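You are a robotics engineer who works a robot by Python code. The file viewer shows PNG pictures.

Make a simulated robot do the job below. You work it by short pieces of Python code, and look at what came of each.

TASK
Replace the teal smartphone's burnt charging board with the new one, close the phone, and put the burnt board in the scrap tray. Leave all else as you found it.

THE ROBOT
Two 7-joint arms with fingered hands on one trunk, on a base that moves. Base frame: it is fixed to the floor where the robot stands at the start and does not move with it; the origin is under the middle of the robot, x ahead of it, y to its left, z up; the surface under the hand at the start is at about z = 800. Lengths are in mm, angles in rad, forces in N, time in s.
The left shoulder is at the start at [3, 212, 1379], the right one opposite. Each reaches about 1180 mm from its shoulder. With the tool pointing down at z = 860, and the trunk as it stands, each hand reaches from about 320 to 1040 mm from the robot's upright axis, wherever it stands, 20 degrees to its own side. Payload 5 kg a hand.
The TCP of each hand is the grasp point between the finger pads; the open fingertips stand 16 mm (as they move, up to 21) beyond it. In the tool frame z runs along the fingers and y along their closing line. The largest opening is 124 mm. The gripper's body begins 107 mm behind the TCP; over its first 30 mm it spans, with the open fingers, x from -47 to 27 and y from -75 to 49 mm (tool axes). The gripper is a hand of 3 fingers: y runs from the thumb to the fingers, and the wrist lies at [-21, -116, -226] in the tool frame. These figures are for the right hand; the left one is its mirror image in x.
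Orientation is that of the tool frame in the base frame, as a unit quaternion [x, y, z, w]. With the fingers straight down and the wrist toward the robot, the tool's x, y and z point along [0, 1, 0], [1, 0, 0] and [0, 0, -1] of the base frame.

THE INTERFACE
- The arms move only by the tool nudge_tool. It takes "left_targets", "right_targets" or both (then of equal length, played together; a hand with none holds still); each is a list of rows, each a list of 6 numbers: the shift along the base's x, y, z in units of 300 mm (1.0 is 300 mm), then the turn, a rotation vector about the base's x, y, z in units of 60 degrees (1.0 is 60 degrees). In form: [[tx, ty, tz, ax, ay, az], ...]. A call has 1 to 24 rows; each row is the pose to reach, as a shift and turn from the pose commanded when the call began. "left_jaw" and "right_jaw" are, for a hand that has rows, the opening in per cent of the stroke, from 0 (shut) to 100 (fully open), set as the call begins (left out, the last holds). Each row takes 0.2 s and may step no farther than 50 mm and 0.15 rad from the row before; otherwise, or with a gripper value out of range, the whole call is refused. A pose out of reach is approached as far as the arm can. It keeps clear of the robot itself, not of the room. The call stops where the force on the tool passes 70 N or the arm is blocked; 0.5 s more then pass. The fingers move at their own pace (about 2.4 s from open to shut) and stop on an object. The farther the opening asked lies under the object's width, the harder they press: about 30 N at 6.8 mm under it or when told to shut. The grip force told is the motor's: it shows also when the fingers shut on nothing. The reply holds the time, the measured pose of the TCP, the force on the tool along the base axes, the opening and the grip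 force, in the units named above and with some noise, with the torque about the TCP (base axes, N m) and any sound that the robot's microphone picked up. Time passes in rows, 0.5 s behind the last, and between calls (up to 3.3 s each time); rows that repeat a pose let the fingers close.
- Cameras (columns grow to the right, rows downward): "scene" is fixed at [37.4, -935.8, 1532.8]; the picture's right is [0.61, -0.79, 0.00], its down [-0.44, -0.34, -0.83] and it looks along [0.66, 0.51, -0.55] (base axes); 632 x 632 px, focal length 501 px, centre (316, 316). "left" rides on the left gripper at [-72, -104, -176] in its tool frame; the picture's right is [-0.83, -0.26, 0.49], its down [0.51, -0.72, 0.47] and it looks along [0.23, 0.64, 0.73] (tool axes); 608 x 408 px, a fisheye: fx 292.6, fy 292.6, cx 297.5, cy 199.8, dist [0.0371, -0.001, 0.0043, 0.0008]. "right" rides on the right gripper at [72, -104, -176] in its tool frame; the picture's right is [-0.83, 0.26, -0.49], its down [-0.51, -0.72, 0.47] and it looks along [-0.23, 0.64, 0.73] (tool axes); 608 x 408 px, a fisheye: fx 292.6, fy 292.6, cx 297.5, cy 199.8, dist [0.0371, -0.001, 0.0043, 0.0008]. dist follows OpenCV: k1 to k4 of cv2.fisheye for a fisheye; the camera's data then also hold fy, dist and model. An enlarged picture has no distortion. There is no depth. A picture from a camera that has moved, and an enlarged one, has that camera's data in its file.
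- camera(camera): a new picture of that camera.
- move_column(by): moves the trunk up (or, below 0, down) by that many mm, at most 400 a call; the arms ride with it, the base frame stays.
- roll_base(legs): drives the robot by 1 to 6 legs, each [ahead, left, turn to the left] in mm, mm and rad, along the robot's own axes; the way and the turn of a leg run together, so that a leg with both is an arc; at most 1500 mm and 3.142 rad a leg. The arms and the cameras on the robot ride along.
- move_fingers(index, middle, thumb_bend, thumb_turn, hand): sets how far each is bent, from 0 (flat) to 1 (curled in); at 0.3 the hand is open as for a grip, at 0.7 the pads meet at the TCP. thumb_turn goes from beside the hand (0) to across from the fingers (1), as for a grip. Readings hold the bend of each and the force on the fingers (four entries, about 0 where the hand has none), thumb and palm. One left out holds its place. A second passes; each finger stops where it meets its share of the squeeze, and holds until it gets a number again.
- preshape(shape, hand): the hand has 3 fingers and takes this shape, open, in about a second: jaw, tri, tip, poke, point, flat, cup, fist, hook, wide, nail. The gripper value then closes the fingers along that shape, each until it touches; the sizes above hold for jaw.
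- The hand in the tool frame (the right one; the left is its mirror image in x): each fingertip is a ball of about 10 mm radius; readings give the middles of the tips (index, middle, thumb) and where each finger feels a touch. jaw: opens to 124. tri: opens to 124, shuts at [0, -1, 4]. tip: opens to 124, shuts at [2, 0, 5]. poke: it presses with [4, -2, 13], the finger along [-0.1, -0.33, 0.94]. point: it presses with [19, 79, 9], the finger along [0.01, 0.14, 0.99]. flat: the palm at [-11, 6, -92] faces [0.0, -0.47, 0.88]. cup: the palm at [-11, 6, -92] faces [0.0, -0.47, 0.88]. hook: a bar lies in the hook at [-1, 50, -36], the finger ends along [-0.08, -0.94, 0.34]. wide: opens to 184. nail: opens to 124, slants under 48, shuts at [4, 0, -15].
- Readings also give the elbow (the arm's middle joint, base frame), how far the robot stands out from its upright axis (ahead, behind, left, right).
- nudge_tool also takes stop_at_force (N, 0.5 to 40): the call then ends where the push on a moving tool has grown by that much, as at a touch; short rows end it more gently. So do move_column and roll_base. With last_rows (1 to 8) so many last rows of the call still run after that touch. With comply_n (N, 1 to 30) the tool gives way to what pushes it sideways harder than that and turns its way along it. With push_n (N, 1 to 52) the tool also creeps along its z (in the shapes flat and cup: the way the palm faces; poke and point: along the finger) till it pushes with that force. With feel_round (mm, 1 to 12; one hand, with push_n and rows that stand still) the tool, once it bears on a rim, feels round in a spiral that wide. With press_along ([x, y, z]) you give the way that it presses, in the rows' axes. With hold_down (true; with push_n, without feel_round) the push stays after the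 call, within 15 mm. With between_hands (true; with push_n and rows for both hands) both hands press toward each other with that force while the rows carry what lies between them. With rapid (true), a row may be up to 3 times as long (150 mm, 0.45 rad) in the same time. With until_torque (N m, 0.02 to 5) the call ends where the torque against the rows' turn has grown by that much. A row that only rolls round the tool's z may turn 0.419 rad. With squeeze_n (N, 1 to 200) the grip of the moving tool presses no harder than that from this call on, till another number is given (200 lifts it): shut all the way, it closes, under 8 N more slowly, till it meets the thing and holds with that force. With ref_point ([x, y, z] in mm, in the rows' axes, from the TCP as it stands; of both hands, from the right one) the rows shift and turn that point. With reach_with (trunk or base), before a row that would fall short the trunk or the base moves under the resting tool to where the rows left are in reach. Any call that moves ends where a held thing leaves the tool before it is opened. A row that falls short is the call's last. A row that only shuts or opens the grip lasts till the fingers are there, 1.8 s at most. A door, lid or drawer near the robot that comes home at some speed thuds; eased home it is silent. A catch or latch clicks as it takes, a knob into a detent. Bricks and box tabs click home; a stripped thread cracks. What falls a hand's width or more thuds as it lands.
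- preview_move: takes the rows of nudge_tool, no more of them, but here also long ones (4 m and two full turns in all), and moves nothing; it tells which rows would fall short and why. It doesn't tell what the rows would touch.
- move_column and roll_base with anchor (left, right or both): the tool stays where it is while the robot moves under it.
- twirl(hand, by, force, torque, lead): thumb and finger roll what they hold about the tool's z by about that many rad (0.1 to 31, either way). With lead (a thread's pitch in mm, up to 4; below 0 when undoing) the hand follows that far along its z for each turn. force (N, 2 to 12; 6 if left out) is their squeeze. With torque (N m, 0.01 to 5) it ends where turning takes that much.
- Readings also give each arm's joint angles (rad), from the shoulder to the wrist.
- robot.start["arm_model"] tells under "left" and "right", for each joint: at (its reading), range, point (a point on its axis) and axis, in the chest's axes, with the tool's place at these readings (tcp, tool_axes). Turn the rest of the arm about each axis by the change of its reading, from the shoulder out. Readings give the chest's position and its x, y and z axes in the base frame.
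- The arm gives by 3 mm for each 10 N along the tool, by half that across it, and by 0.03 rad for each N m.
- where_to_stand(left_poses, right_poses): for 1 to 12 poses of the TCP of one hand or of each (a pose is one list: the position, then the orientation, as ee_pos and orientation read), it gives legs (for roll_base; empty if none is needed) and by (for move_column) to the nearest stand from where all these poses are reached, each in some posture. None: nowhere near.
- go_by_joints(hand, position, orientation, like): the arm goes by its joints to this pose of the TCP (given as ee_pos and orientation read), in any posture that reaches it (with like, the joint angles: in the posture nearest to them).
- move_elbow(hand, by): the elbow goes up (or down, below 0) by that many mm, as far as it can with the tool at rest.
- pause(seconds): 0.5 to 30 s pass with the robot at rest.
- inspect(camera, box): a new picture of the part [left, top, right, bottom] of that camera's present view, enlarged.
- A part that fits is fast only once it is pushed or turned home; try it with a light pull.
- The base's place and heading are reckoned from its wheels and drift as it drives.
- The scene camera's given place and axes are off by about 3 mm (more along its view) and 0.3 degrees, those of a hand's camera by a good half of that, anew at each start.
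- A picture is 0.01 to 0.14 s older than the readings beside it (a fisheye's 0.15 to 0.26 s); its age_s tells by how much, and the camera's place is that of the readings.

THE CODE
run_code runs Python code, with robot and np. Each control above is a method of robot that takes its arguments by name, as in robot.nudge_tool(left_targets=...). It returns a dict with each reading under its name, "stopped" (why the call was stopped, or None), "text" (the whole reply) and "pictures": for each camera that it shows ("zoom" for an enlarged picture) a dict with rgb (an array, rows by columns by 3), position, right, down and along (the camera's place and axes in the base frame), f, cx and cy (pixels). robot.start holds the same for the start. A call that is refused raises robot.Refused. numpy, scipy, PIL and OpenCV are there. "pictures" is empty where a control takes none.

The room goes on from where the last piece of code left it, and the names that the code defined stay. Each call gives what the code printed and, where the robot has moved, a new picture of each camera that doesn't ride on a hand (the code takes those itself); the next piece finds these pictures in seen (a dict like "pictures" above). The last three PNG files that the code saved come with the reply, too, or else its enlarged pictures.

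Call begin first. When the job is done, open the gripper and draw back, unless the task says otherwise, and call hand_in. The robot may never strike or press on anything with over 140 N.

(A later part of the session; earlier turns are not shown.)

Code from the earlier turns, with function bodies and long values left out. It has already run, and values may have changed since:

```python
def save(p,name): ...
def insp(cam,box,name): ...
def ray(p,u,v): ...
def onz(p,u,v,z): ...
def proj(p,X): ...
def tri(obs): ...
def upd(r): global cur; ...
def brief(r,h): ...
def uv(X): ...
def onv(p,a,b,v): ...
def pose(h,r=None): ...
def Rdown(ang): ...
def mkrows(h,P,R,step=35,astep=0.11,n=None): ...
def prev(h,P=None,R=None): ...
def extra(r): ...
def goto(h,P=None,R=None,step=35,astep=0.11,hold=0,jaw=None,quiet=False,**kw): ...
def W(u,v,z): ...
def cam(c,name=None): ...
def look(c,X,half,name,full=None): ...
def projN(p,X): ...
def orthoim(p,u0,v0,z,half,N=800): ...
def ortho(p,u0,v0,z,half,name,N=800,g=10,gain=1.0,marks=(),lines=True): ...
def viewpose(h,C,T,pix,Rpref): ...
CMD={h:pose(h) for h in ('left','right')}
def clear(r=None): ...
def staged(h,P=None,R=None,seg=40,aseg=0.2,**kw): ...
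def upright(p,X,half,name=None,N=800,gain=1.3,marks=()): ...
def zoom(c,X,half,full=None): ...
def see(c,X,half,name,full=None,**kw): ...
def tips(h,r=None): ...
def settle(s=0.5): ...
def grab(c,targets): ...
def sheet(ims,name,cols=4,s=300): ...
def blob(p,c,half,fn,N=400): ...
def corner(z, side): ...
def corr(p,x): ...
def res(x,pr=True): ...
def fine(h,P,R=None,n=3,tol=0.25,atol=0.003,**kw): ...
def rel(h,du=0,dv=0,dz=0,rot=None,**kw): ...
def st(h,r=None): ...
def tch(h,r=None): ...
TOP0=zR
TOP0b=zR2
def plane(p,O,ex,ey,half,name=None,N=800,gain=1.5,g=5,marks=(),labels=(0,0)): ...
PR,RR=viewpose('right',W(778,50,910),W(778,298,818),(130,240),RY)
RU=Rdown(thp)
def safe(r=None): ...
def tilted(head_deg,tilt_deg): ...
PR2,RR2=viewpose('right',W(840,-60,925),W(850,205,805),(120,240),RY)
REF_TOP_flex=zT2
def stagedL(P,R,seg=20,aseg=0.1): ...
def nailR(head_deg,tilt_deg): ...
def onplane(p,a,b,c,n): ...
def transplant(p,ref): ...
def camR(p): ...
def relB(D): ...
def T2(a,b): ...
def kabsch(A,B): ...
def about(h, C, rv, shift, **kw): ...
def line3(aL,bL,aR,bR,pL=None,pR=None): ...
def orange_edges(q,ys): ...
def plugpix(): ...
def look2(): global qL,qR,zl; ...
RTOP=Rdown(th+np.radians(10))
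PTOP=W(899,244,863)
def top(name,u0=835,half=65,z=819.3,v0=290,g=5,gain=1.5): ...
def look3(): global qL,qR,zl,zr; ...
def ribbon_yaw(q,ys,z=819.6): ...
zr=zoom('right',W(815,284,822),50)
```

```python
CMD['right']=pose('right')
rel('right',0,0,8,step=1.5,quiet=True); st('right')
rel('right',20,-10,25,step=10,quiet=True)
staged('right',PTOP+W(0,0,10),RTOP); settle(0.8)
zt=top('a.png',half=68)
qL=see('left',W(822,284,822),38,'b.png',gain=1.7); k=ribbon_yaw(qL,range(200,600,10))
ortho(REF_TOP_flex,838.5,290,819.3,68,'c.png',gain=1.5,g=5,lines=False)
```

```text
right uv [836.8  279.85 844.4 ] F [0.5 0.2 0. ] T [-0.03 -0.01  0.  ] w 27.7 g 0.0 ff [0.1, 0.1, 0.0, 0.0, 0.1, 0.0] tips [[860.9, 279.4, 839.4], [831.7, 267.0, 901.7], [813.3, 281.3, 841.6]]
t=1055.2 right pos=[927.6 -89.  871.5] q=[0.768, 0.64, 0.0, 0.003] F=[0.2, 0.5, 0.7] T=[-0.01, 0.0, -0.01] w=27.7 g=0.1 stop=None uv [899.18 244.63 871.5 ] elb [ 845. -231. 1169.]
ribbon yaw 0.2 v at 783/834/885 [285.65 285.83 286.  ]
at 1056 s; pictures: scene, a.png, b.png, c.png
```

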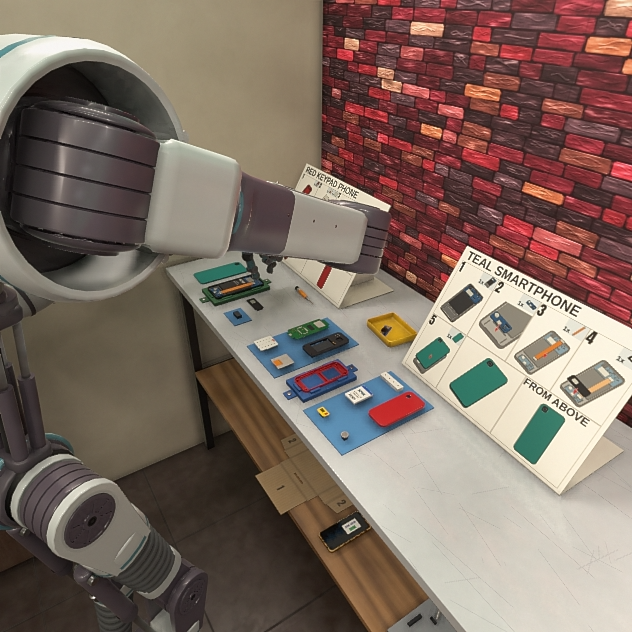

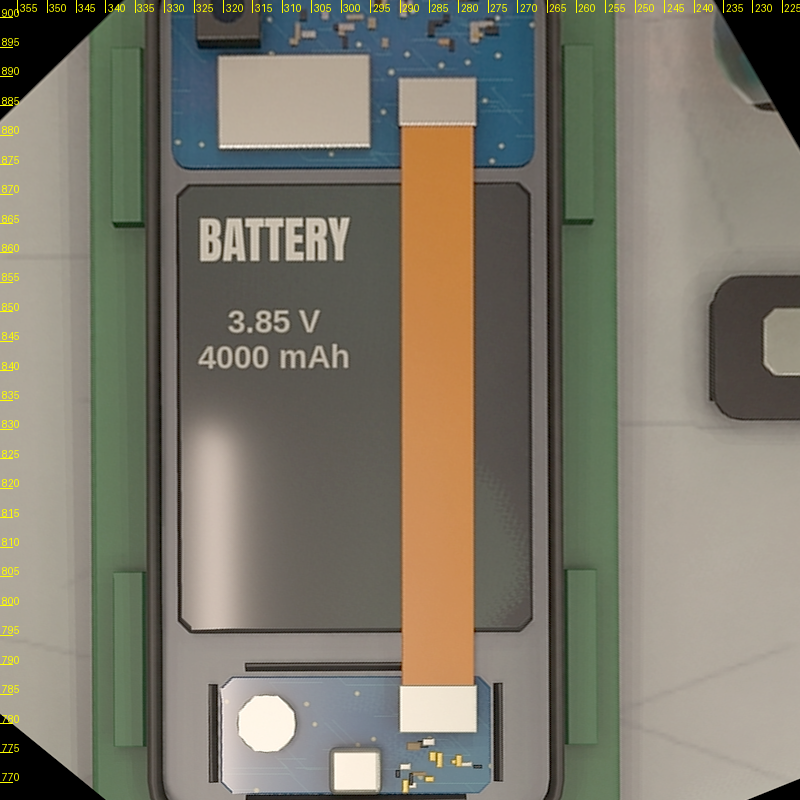

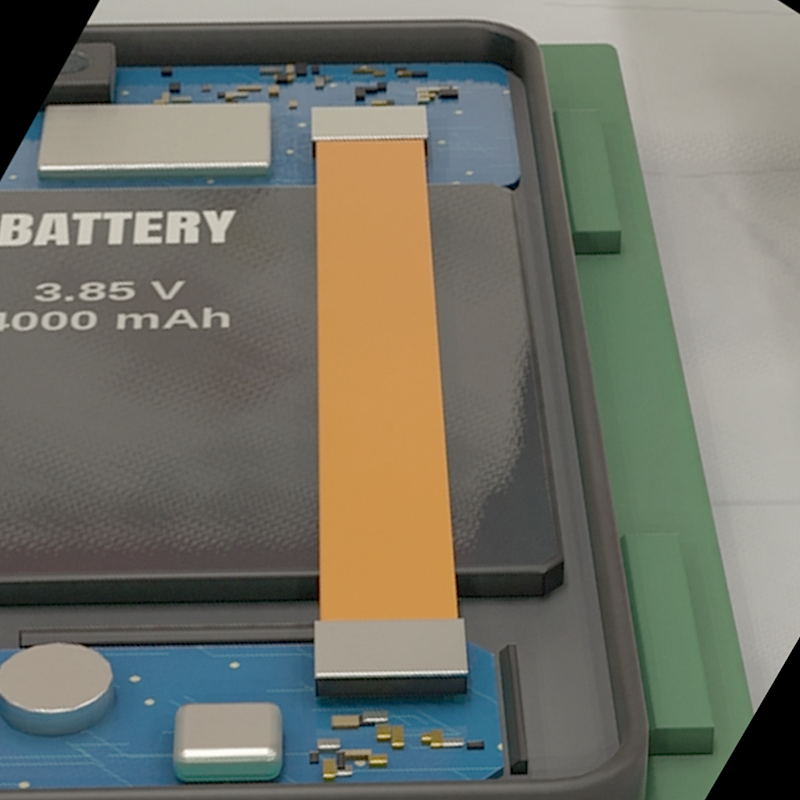

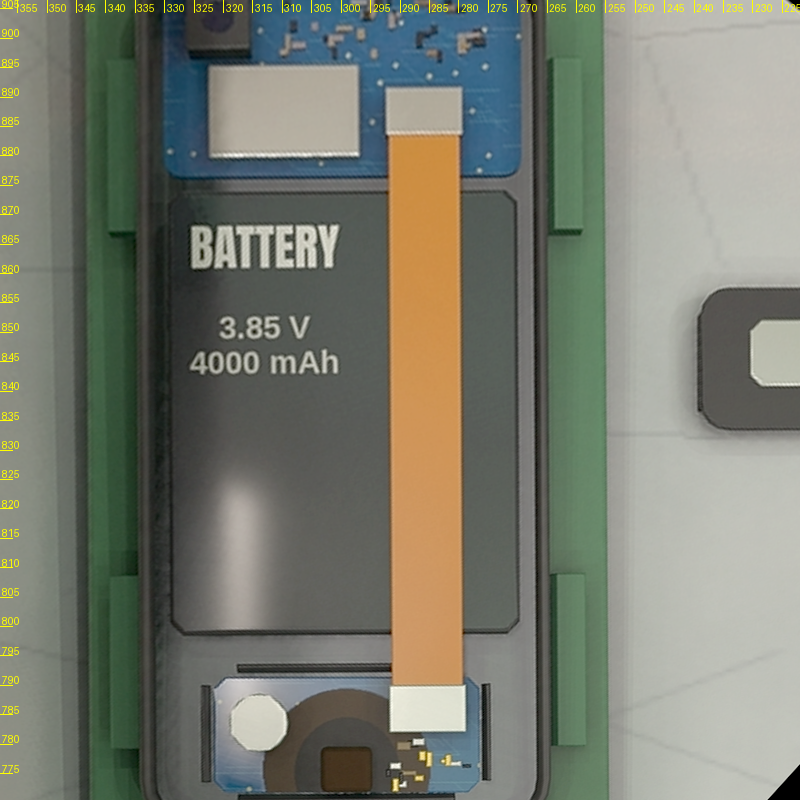

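```python
rel('right',0,-30,40,quiet=True)
r=upd(robot.preshape(shape='fist',hand='right')); extra(r)
prev('right',PR2+W(0,0,25),RR2)
staged('right',PR2+W(0,0,25),RR2); staged('right',PR2,RR2); st('right')
r=upd(robot.preshape(shape='nail',hand='left')); extra(r)
goto('left',hold=2,jaw=24,squeeze_n=3,quiet=True)
prev('left',W(800,290,900),RU)
stagedL(W(800,290,900),RU); print(clear())
stagedL(W(849.2,208.2,830),RU); print(clear()); settle(0.5); st('left')
pl=cam('left','L.png'); pr=cam('right','R.png')
```

```text
every row is in reach
right fingertips at the last pose, as now bent (base frame): [[902.0, -270.0, 949.0], [920.0, -283.0, 946.0], [918.0, -217.0, 944.0]]
t=1066.5 right pos=[ 941.6 -230.6  910.6] q=[0.275, 0.869, 0.386, 0.142] F=[-0.2, 0.7, -0.3] T=[-0.05, 0.01, 0.02] w=0.1 g=0.1 stop=None uv [962.33 117.12 910.6 ] elb [ 812. -525. 1134.]
t=1067.4 right pos=[ 941.3 -230.5  886.1] q=[0.275, 0.869, 0.386, 0.142] F=[0.7, 1.1, 1.0] T=[0.03, 0.02, -0.01] w=0.1 g=0.0 stop=None uv [962.01 117.11 886.1 ] elb [ 814. -516. 1132.]
right uv [962.01 117.11 886.1 ] F [0.3 1.3 1. ] T [ 0.02  0.03 -0.01] w 0.1 g 0.0 ff [0.0, 0.0, 0.0, 0.0, 0.1, 0.0] tips [[938.5, 65.7, 926.7], [959.4, 58.8, 925.5], [933.3, 120.3, 915.1]]
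every row is in reach
left fingertips at the last pose, as now bent (base frame): [[870.0, -24.0, 911.0], [850.0, 1.0, 953.0], [824.0, -6.0, 913.0]]
t=1078.6 left pos=[848.6 -11.7 895.4] q=[0.822, 0.57, -0.003, -0.003] F=[-0.6, 0.3, 0.1] T=[0.01, 0.04, 0.0] w=30.8 g=0.0 stop=None uv [797.95 289.01 895.4 ] elb [280. 228. 958.]
(np.float64(173.7761655722975), np.float64(317.34209202542826))
t=1082.9 left pos=[ 865.7 -105.9  825.4] q=[0.822, 0.57, -0.004, -0.002] F=[0.2, 0.7, 0.3] T=[0.02, -0.03, 0.0] w=30.8 g=0.0 stop=None uv [847.25 206.94 825.4 ] elb [310. 172. 940.]
(np.float64(237.29691872596362), np.float64(373.3515761486184))
left uv [847.34 206.97 825.4 ] F [-0.1  0.9 -0.4] T [ 0.04  0.01 -0.02] w 30.8 g 0.0 ff [0.1, 0.1, 0.1, 0.0, 0.0, 0.0] tips [[873.4, 202.4, 839.8], [843.5, 219.6, 882.9], [821.6, 204.0, 842.1]]
at 1083 s; pictures: scene, L.png, R.png
```

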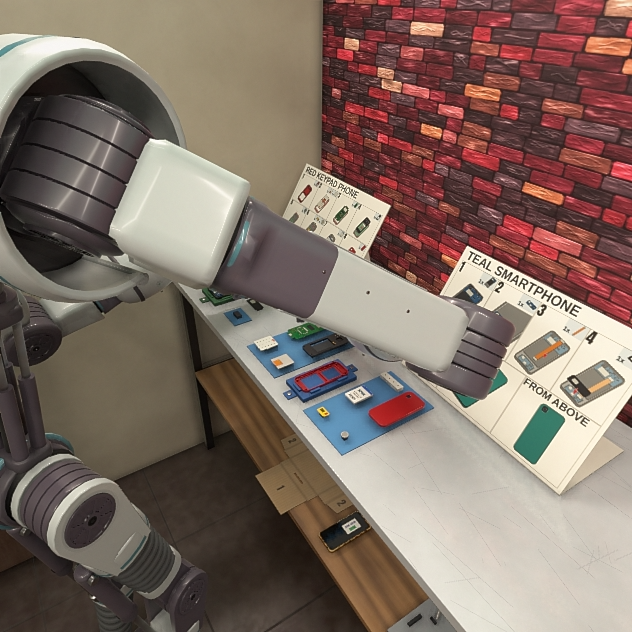

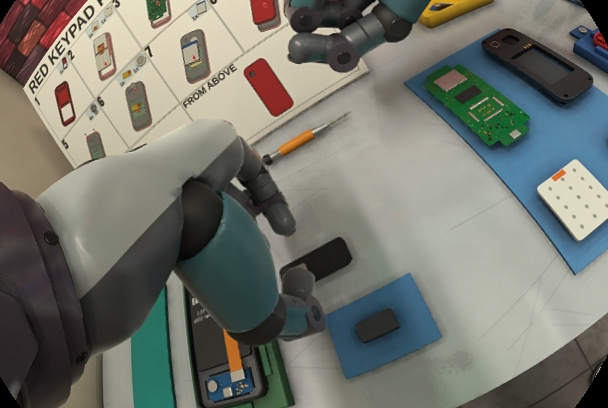

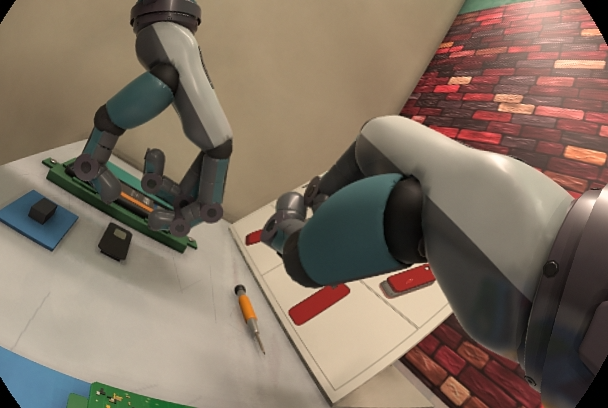

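```python
p=uv(pose('left')[0]); 
rel('left',849.2-p[0],208.2-p[1],806-p[2],step=5,hold=2,quiet=True); st('left')
qR=see('right',W(848,204,805),32,'a.png',gain=1.5)
qL=see('left',W(848,195,805),32,'b.png',gain=1.5)
```

```text
left uv [850.73 208.47 807.4 ] F [-0.3 -0.1  0.1] T [ 0.01 -0.02  0.01] w 30.8 g 0.0 ff [0.0, 0.1, 0.1, 0.0, 0.1, 0.0] tips [[876.8, 203.9, 821.8], [846.9, 221.1, 864.9], [825.0, 205.5, 824.1]]
at 1085 s; pictures: scene, a.png, b.png
```

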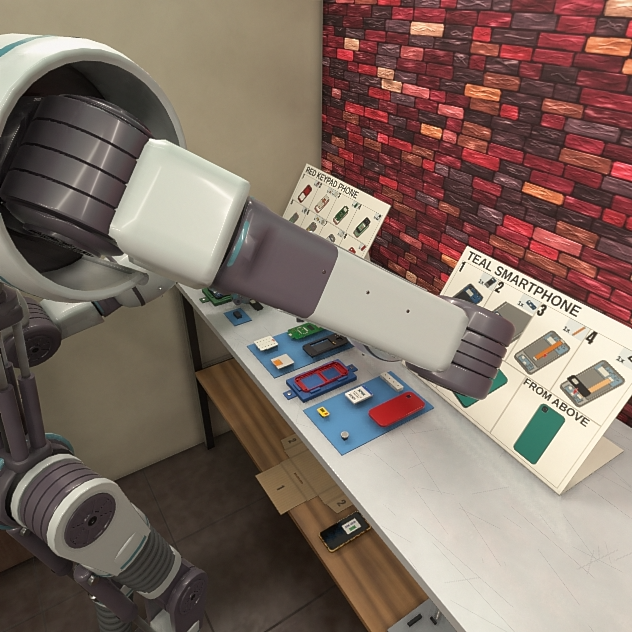

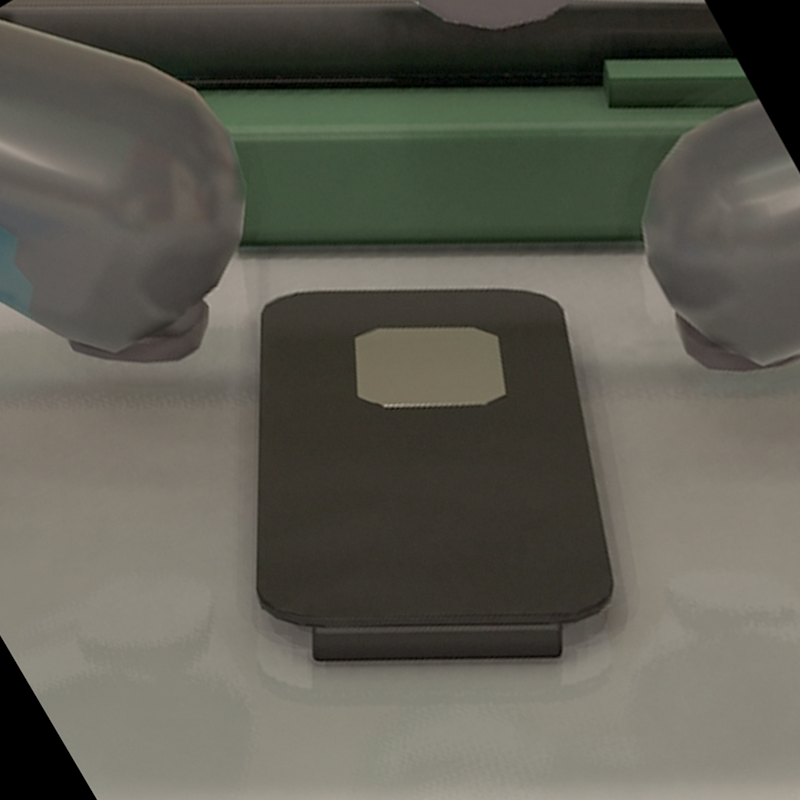

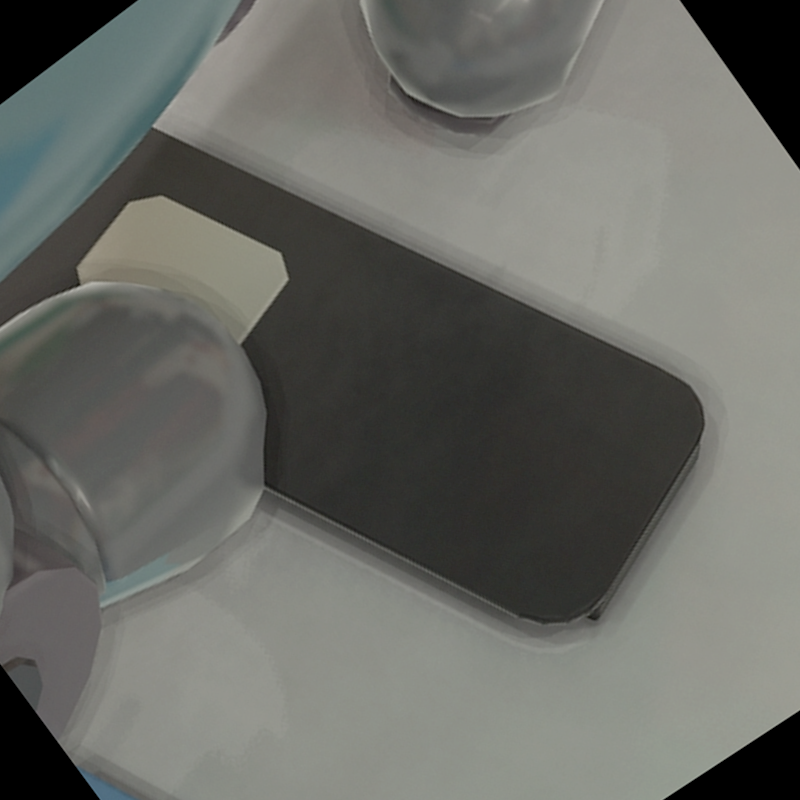

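```python
for a,b in [((261,320),(258,585)),((566,315),(613,585))]:
    A=uv(onz(qR,*a,804));B=uv(onz(qR,*b,804)); print(A,B,np.degrees((B-A)[0]/(B-A)[1]))
rel('left',-1.5,0,-8,step=2,jaw=21,hold=2,quiet=True); st('left')
r=goto('left',hold=10,push_n=2,press_along=[0,0,-1],quiet=True); st('left'); tch('left')
qR=see('right',W(848,204,805),32,'a.png',gain=1.5)
```

```text
[836.81 223.28 804.  ] [836.75 173.76 804.  ] 0.06338479002836286
[862.78 223.54 804.  ] [862.42 172.93 804.  ] 0.4098020214211277
left uv [848.26 207.64 798.9 ] F [-0.3  0.2  0. ] T [-0.02 -0.02 -0.04] w 26.6 g 0.1 ff [0.0, 0.1, 0.0, 0.0, 0.1, 0.1] tips [[870.7, 203.8, 812.4], [844.4, 220.3, 856.4], [824.7, 205.0, 814.7]]
left uv [849.29 208.03 796.1 ] F [0.1 0.3 2. ] T [-0.07 -0.05  0.  ] w 26.0 g 0.2 ff [1.9, 0.0, 0.0, 0.1, 0.0, 0.1] tips [[872.9, 203.5, 809.1], [845.5, 220.7, 853.6], [825.7, 205.4, 812.0]]
  touch [[867.4, 197.7, 799.5], None, None] meanF [0.25 0.14 1.68]
at 1089 s; pictures: scene, a.png
```

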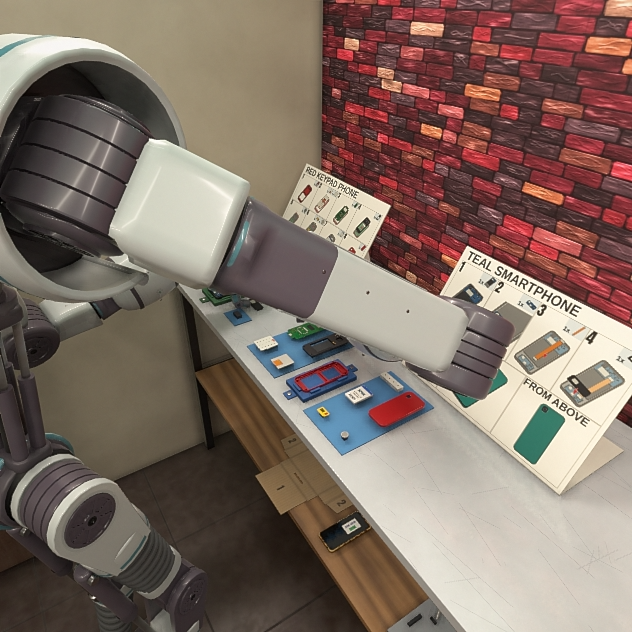

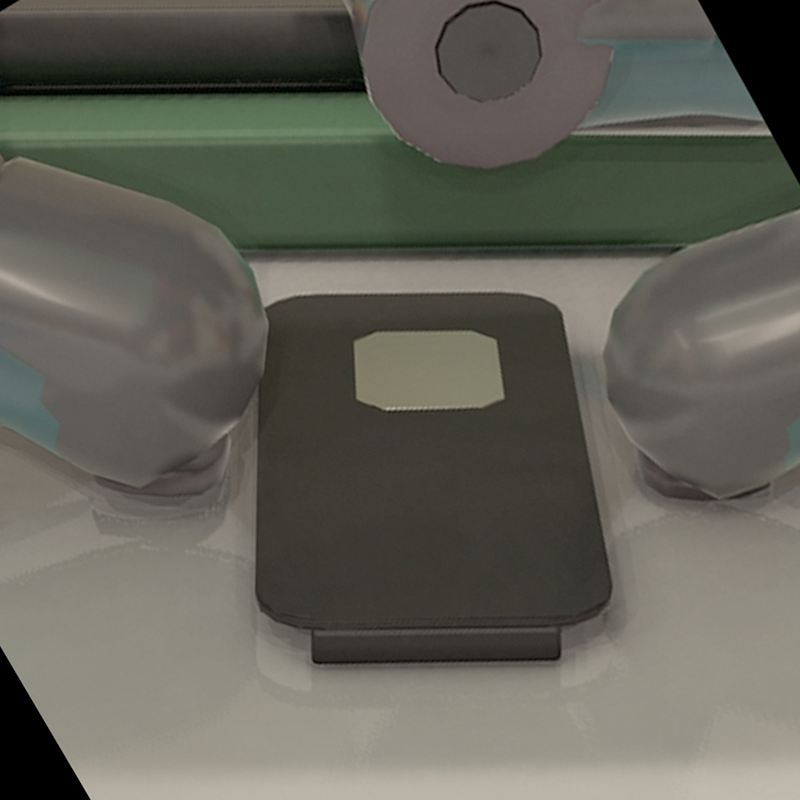

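```python
r=goto('left',hold=12,jaw=0,squeeze_n=3,push_n=1,press_along=[0,0,-1],quiet=True); st('left'); tch('left')
qR=see('right',W(848,204,805),32,'a.png',gain=1.5)
CMD['left']=pose('left')
rel('left',0,0,8,step=1.5,hold=2,quiet=True); st('left'); tch('left')
qR=see('right',W(848,204,810),32,'b.png',gain=1.5)
qL=see('left',W(848,195,810),32,'c.png',gain=1.5)
```

```text
left uv [848.35 209.39 796.3 ] F [-0.3  1.3  2.2] T [-0.01  0.03  0.02] w 14.8 g 3.2 ff [2.8, 0.0, 0.1, 0.0, 2.8, 0.0] tips [[864.8, 204.7, 809.8], [844.1, 222.2, 859.8], [827.4, 206.7, 813.5]]
  touch [[859.0, 205.2, 802.8], None, [832.1, 205.6, 802.8]] meanF [0.21 0.15 1.15]
left uv [849.04 207.3  804.  ] F [-0.1  0.2 -0.3] T [-0.02  0.02 -0.01] w 14.8 g 3.2 ff [2.6, 0.0, 0.1, 0.0, 2.8, 0.0] tips [[865.5, 202.6, 817.5], [844.8, 220.1, 867.5], [828.1, 204.6, 821.2]]
  touch [[860.0, 204.6, 810.9], None, [832.7, 202.0, 811.1]] meanF [ 0.43  0.48 -0.29]
at 1094 s; pictures: scene, a.png, b.png, c.png
```

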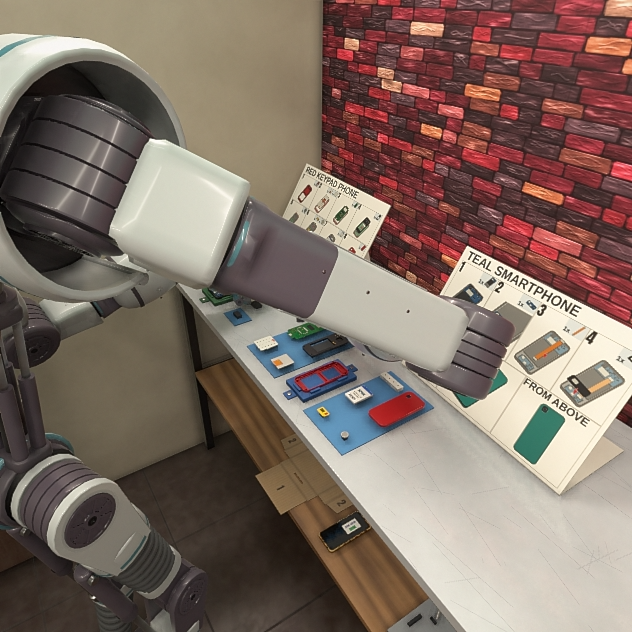

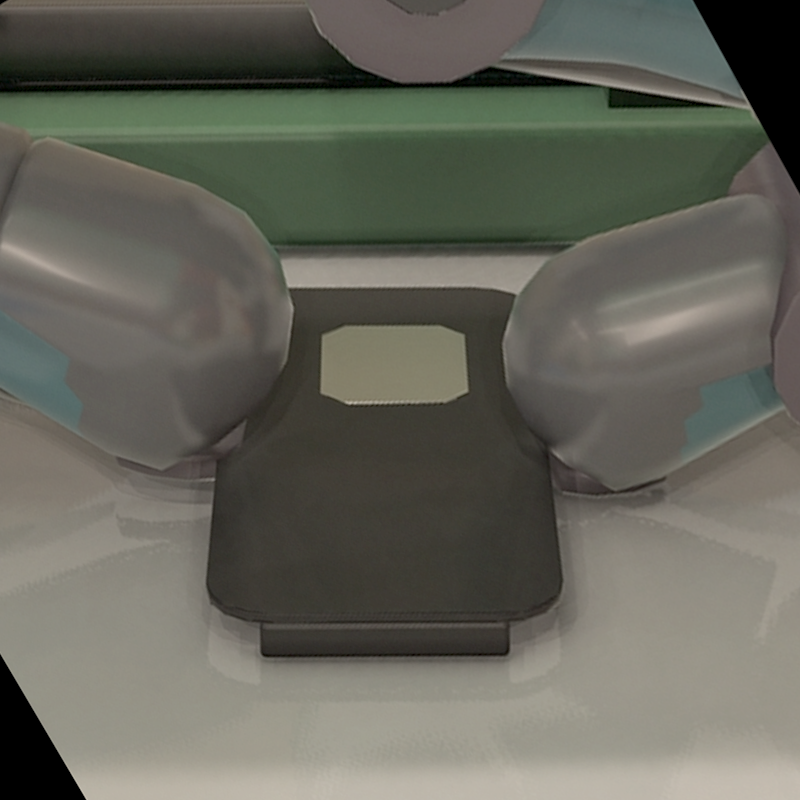

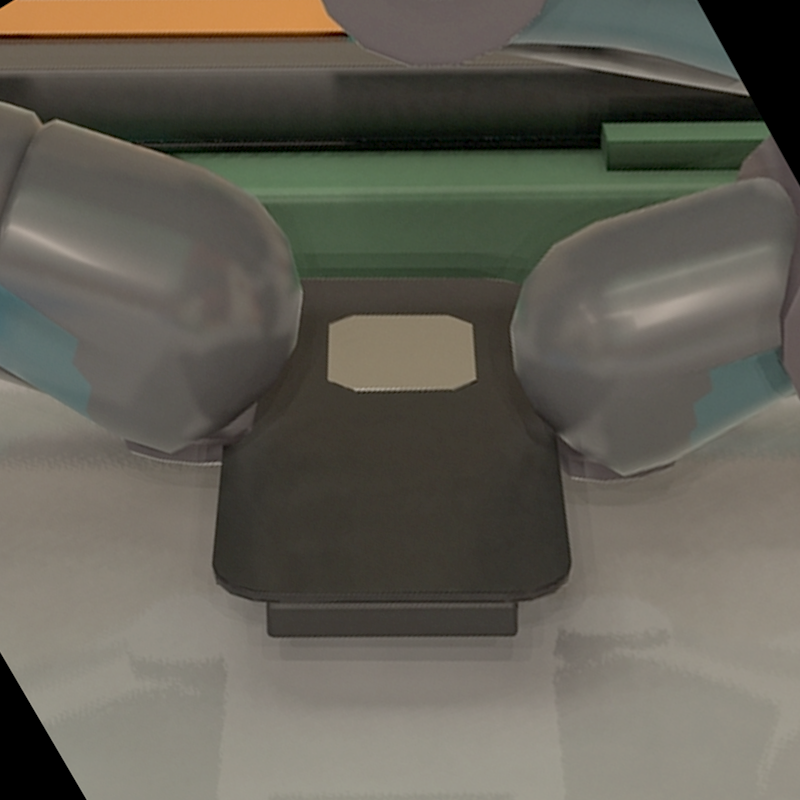

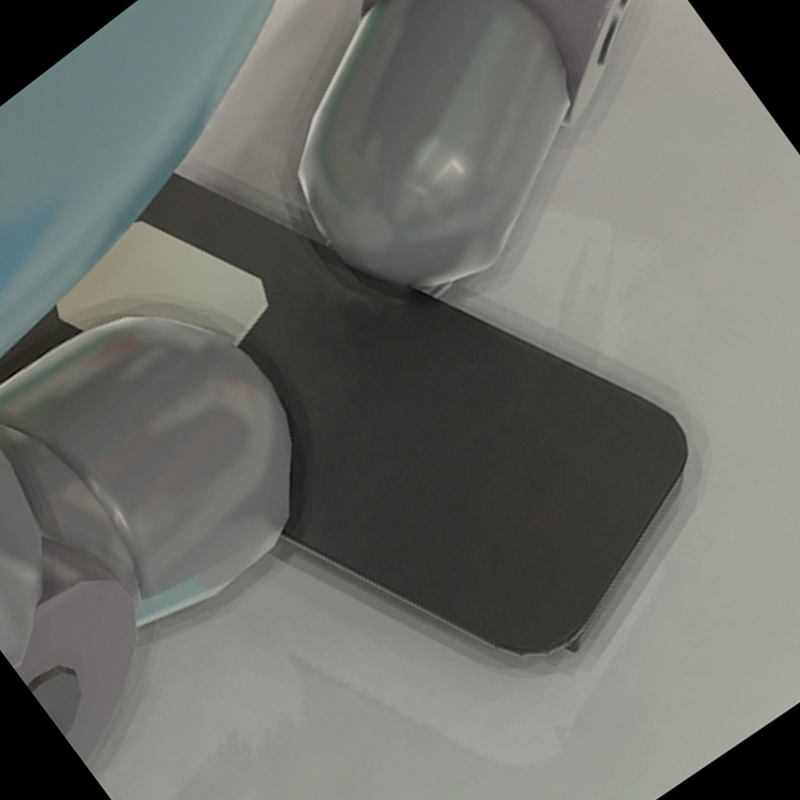

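```python
rel('left',0,0,32,step=8,quiet=True)
stagedL(W(783,302,836),RU); print(clear())
staged('right',PR,RR)
p=uv(pose('left')[0]); rel('left',783-p[0],302-p[1],824-p[2],step=4,hold=2,quiet=True); st('left'); settle(0.5)
qR=see('right',W(778,290,822),30,'a.png',gain=1.6)
qL=see('left',W(778,285,822),32,'b.png',gain=1.6)
print(uv(qR['position']),uv(qL['position']))
```

```text
t=1099.0 left pos=[837.7   4.  835.4] q=[0.825, 0.566, 0.001, 0.0] F=[0.1, 1.1, -0.1] T=[-0.02, 0.01, -0.02] w=14.6 g=3.5 stop=None uv [782.21 299.85 835.4 ] elb [249. 220. 950.]
(np.float64(164.82873032819313), np.float64(324.52268857488787))
t=1102.5 right pos=[915.6 -94.5 876.2] q=[0.257, 0.865, 0.415, 0.116] F=[-0.2, 0.1, 0.2] T=[0.01, -0.04, -0.04] w=0.1 g=0.1 stop=None uv [889.9  235.24 876.2 ] elb [ 797. -430. 1072.]
left uv [783.71 301.81 826.  ] F [ 0.5 -0.2  0.7] T [-0.01 -0.   -0.01] w 14.6 g 2.6 ff [2.8, 0.1, 0.1, 0.0, 3.0, 0.0] tips [[800.1, 296.9, 839.6], [779.3, 314.3, 889.5], [762.7, 299.2, 843.1]]
[777.32  52.23 908.3 ] [ 678.75  228.79 1001.3 ]
at 1104 s; pictures: scene, a.png, b.png
```

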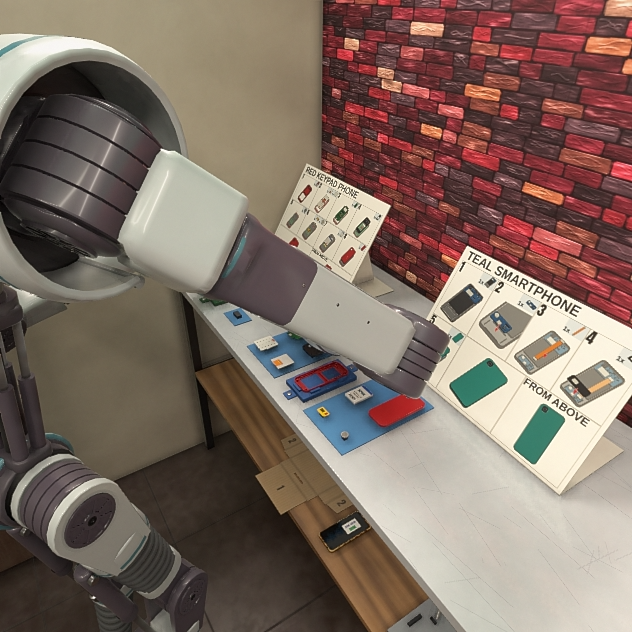

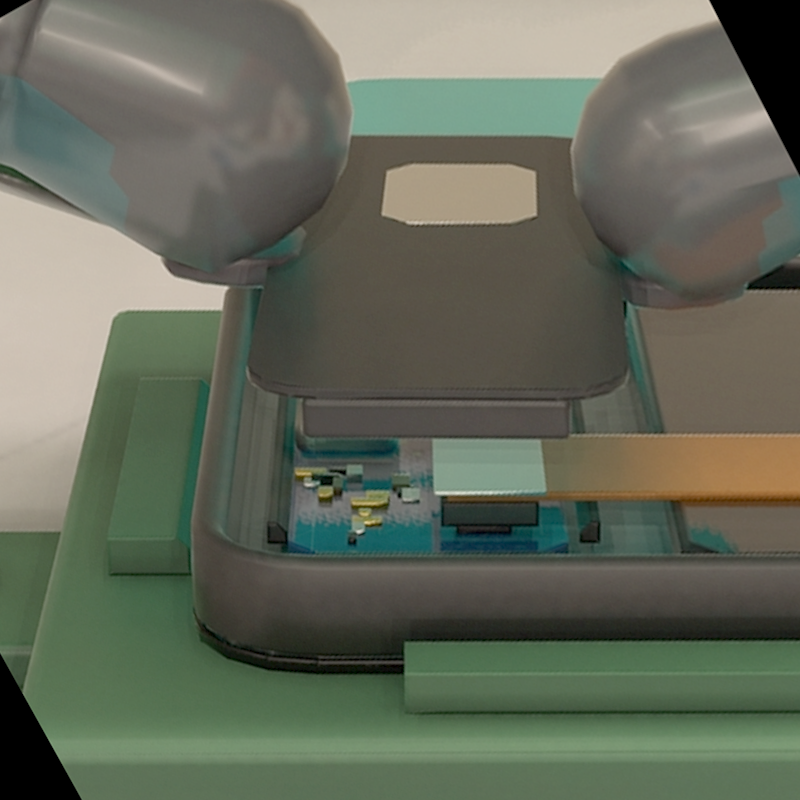

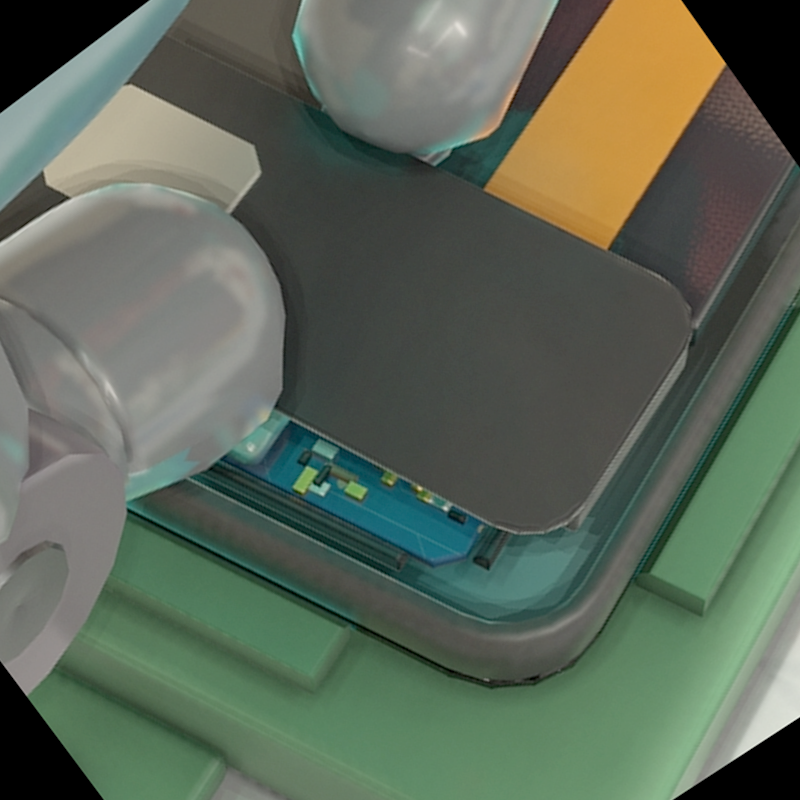

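```python
a=[T2((261,176),(517,223)),T2((253,148),(537,215)),T2((131,85),(537,171))]
leg=T2((576,530),(303,436))
rb=T2((400,553),(277,521))
stop=T2((703,598),(405,642))
zp=np.mean([uv(x)[2] for x in a])-0.2
zl=zoom('left',W(780,285,826),36)
ortho(zl,780,285,zp,30,'a.png',gain=2.0,g=5); ortho(zl,780,285,819.3,30,'b.png',gain=2.0,g=5); print(zp)
ortho(TOP0b if isinstance(TOP0b,dict) else TOP0,780,298,820.1,42,'c.png',gain=2.0,g=5)
```

```text
[786.52 302.4  831.63] 0.72
    [788.29 304.28 831.81] 0.54
    [788.81 316.27 831.94] 0.51
    [771.25 265.97 828.06] 0.14
    [768.85 279.76 816.25] 0.21
    [777.6  257.09 816.43] 0.75
831.5943901971019
at 1104 s; pictures: a.png, b.png, c.png
```

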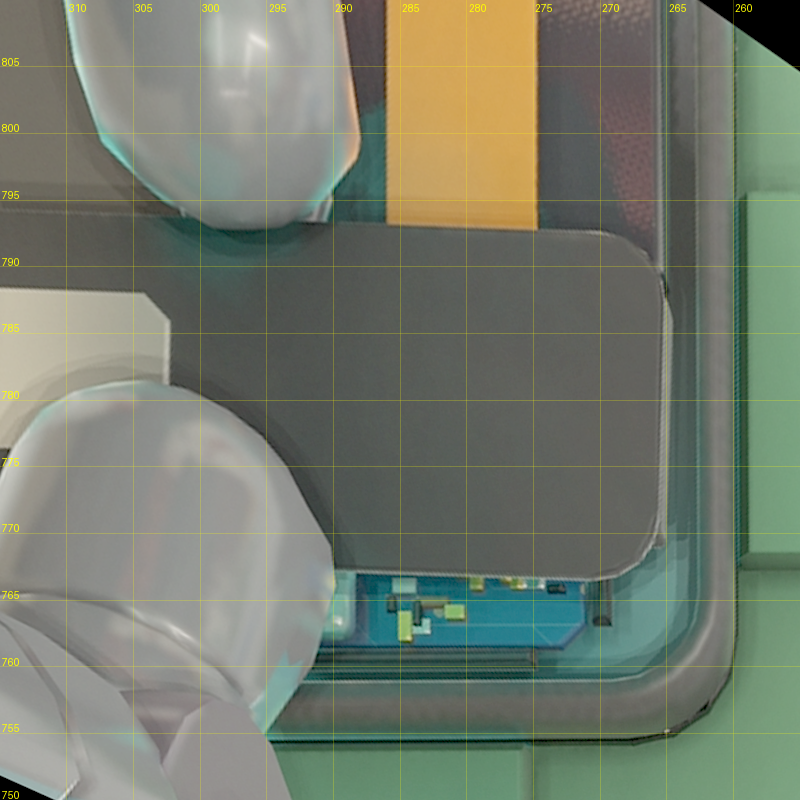

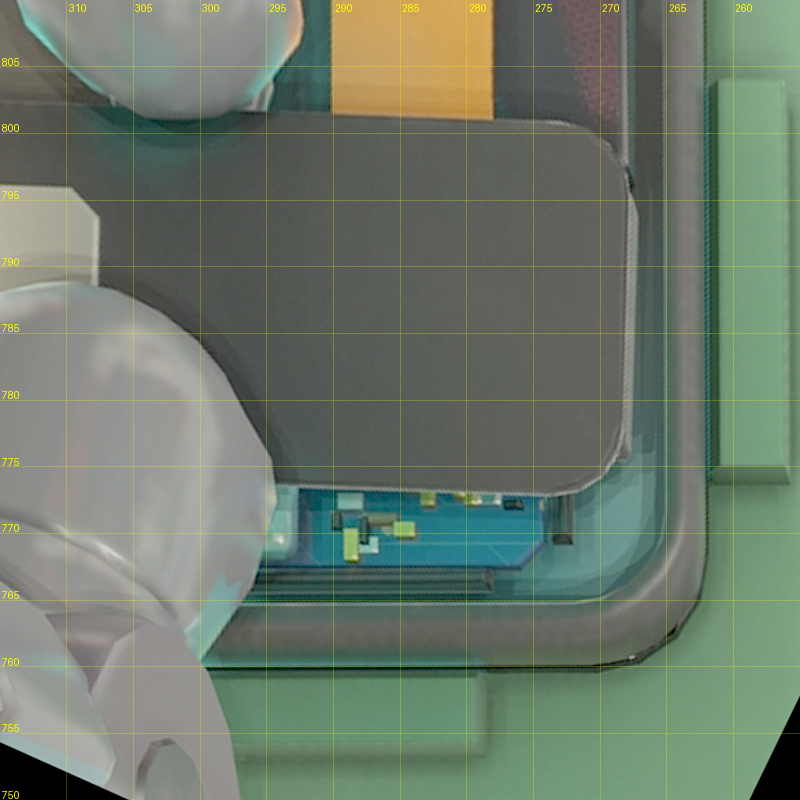

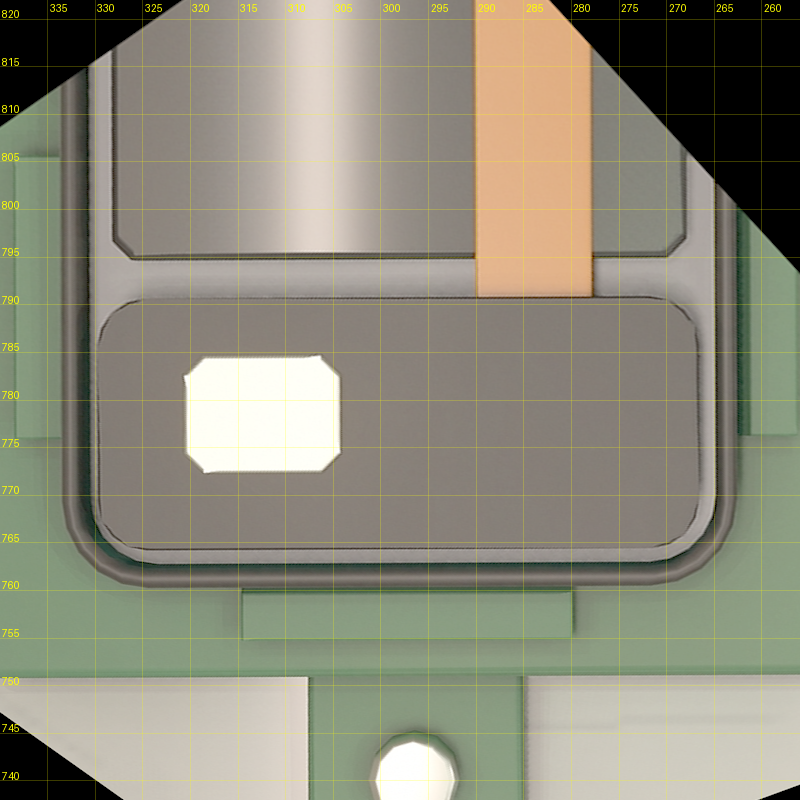

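```python
def line3v(aL,bL,aR,bR):
    o1,d1=ray(qL,*aL); _,d2=ray(qL,*bL); n1=np.cross(d1,d2); n1/=np.linalg.norm(n1)
    o2,e1=ray(qR,*aR); _,e2=ray(qR,*bR); n2=np.cross(e1,e2); n2/=np.linalg.norm(n2)
    A=o1+d1*((o2-o1)@n2)/(d1@n2); B=o1+d2*((o2-o1)@n2)/(d2@n2); d=uv(B-A)
    print('   line',uv(A),uv(B),'yaw',round(-np.degrees(d[0]/d[1]),2),'tilt',round(np.degrees(d[2]/d[1]),2),'planes',round(np.degrees(np.arccos(abs(n1@n2)))))
line3v((645,265),(170,52),(629,370),(625,290))
line3v((490,523),(285,415),(247,372),(264,285))
line3v((253,148),(131,85),(537,215),(537,171))
for a_,b_ in [((629,370),(625,290)),((247,372),(264,285)),((537,215),(537,171)),((384,217),(385,171))]:
    A=uv(onz(qR,*a_,831.6));B=uv(onz(qR,*b_,831.6)); print(A,B,-np.degrees((B-A)[0]/(B-A)[1]))
A=uv(onz(qR,683,545,818.5));B=uv(onz(qR,637,310,818.5)); print('battery front',A,B,-np.degrees((B-A)[0]/(B-A)[1]))
A=uv(onz(qR,193,540,818));B=uv(onz(qR,226,292,818)); print('rim outer',A,B,-np.degrees((B-A)[0]/(B-A)[1]))
```

```text
line [793.78 271.76 830.48] [796.37 317.88 826.55] yaw -3.21 tilt -4.88 planes 30
   line [767.29 271.27 830.29] [767.8  289.26 830.53] yaw -1.61 tilt 0.77 planes 38
   line [788.77 304.84 830.07] [789.27 316.89 830.31] yaw -2.34 tilt 1.16 planes 31
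[793.59 269.51 831.6 ] [794.47 287.12 831.6 ] -2.868473843676734
[767.5  269.18 831.6 ] [767.99 288.38 831.6 ] -1.4537766073535567
[788.8 306.1 831.6] [789.32 318.55 831.6 ] -2.3526284017004673
[776.79 305.59 831.6 ] [776.85 318.59 831.6 ] -0.27050286067959206
battery front [797.69 269.93 818.5 ] [798.06 321.81 818.5 ] -0.40416374922049375
rim outer [763.37 272.17 818.  ] [763.13 328.31 818.  ] 0.24238593342136736
at 1104 s; pictures: none, as the robot has not moved
```

```python
about('left',W(781.5,297,831.6),W(0,0,np.radians(1.9)),W(-0.7,1.6,-6.5),step=1.2,astep=0.01,hold=2,quiet=True); st('left')
def lookP(z):
    global qR,qL,zl
    qR=see('right',W(778,290,822),30,'a.png',gain=1.6)
    zl=zoom('left',W(780,285,822),36)
    qL=upright(zl,W(778,285,822),32,'b.png',gain=1.6)
    ortho(zl,780,285,z,30,'c.png',gain=2.0,g=5)
lookP(825)
```

```text
left uv [782.49 303.91 818.1 ] F [ 0.2 -0.3 -0.7] T [-0.   -0.05 -0.02] w 14.6 g 2.9 ff [2.7, 0.1, 0.1, 0.0, 3.0, 0.0] tips [[799.0, 299.6, 831.7], [777.7, 316.3, 881.6], [761.6, 300.6, 835.2]]
at 1106 s; pictures: scene, a.png, b.png, c.png
```

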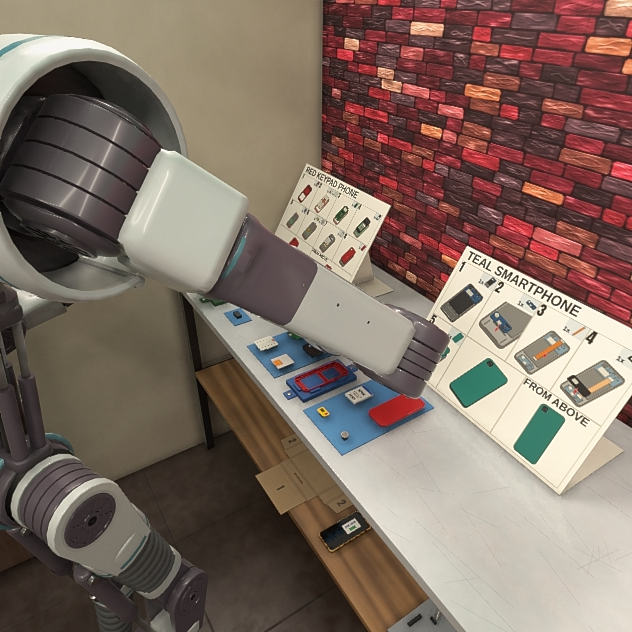

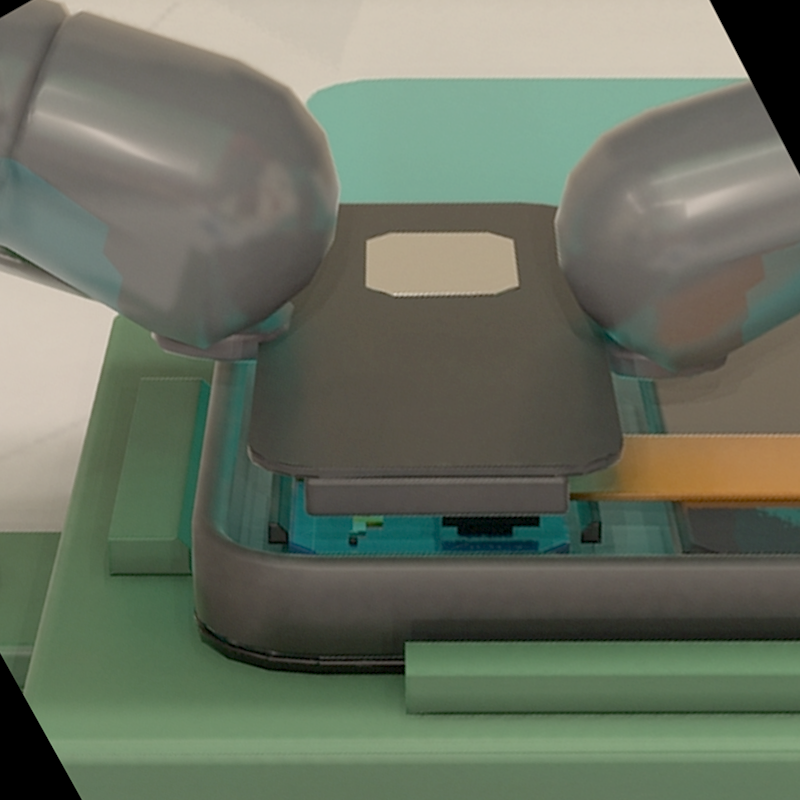

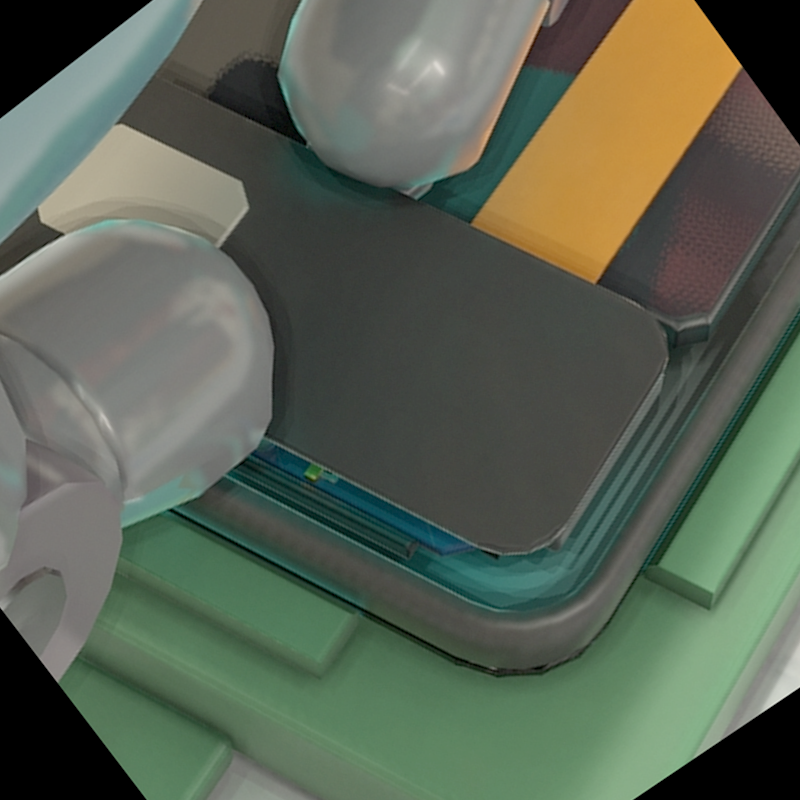

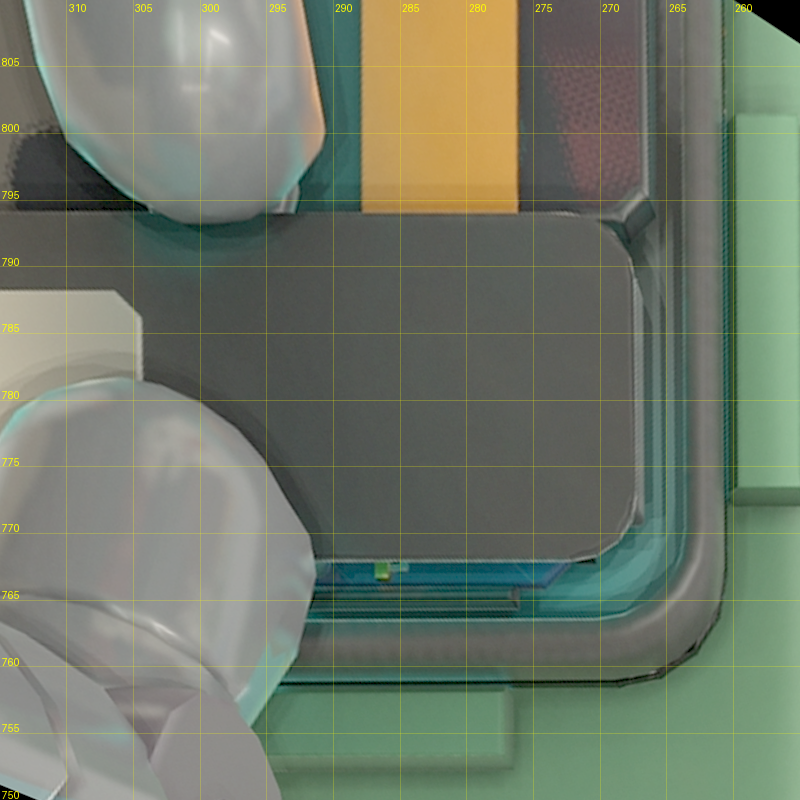

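```python
r=rel('left',0.2,-0.3,-1.5,step=0.5,hold=1,quiet=True); st('left')
r=goto('left',hold=8,push_n=1.5,press_along=[0,0,-1],quiet=True); st('left'); tch('left')
lookP(822.3)
```

```text
left uv [783.28 304.64 817.  ] F [-0.4  0.2 -0.5] T [ 0.03 -0.01 -0.02] w 14.6 g 3.0 ff [2.8, 0.1, 0.0, 0.1, 3.0, 0.0] tips [[799.8, 300.3, 830.6], [778.5, 317.0, 880.5], [762.4, 301.3, 834.1]]
   >> heard: snap
left uv [781.37 303.49 814.3 ] F [ 0.3 -0.2  2.4] T [-0.05 -0.01  0.05] w 14.2 g 3.2 ff [6.9, 0.0, 0.0, 0.0, 7.6, 0.0] tips [[797.9, 299.1, 827.9], [776.6, 315.9, 877.8], [760.5, 300.2, 831.4]]
  touch [[792.8, 299.3, 820.2], None, [763.8, 302.5, 820.4]] meanF [-0.16 -0.02  1.19]
at 1109 s; pictures: scene, a.png, b.png, c.png
```

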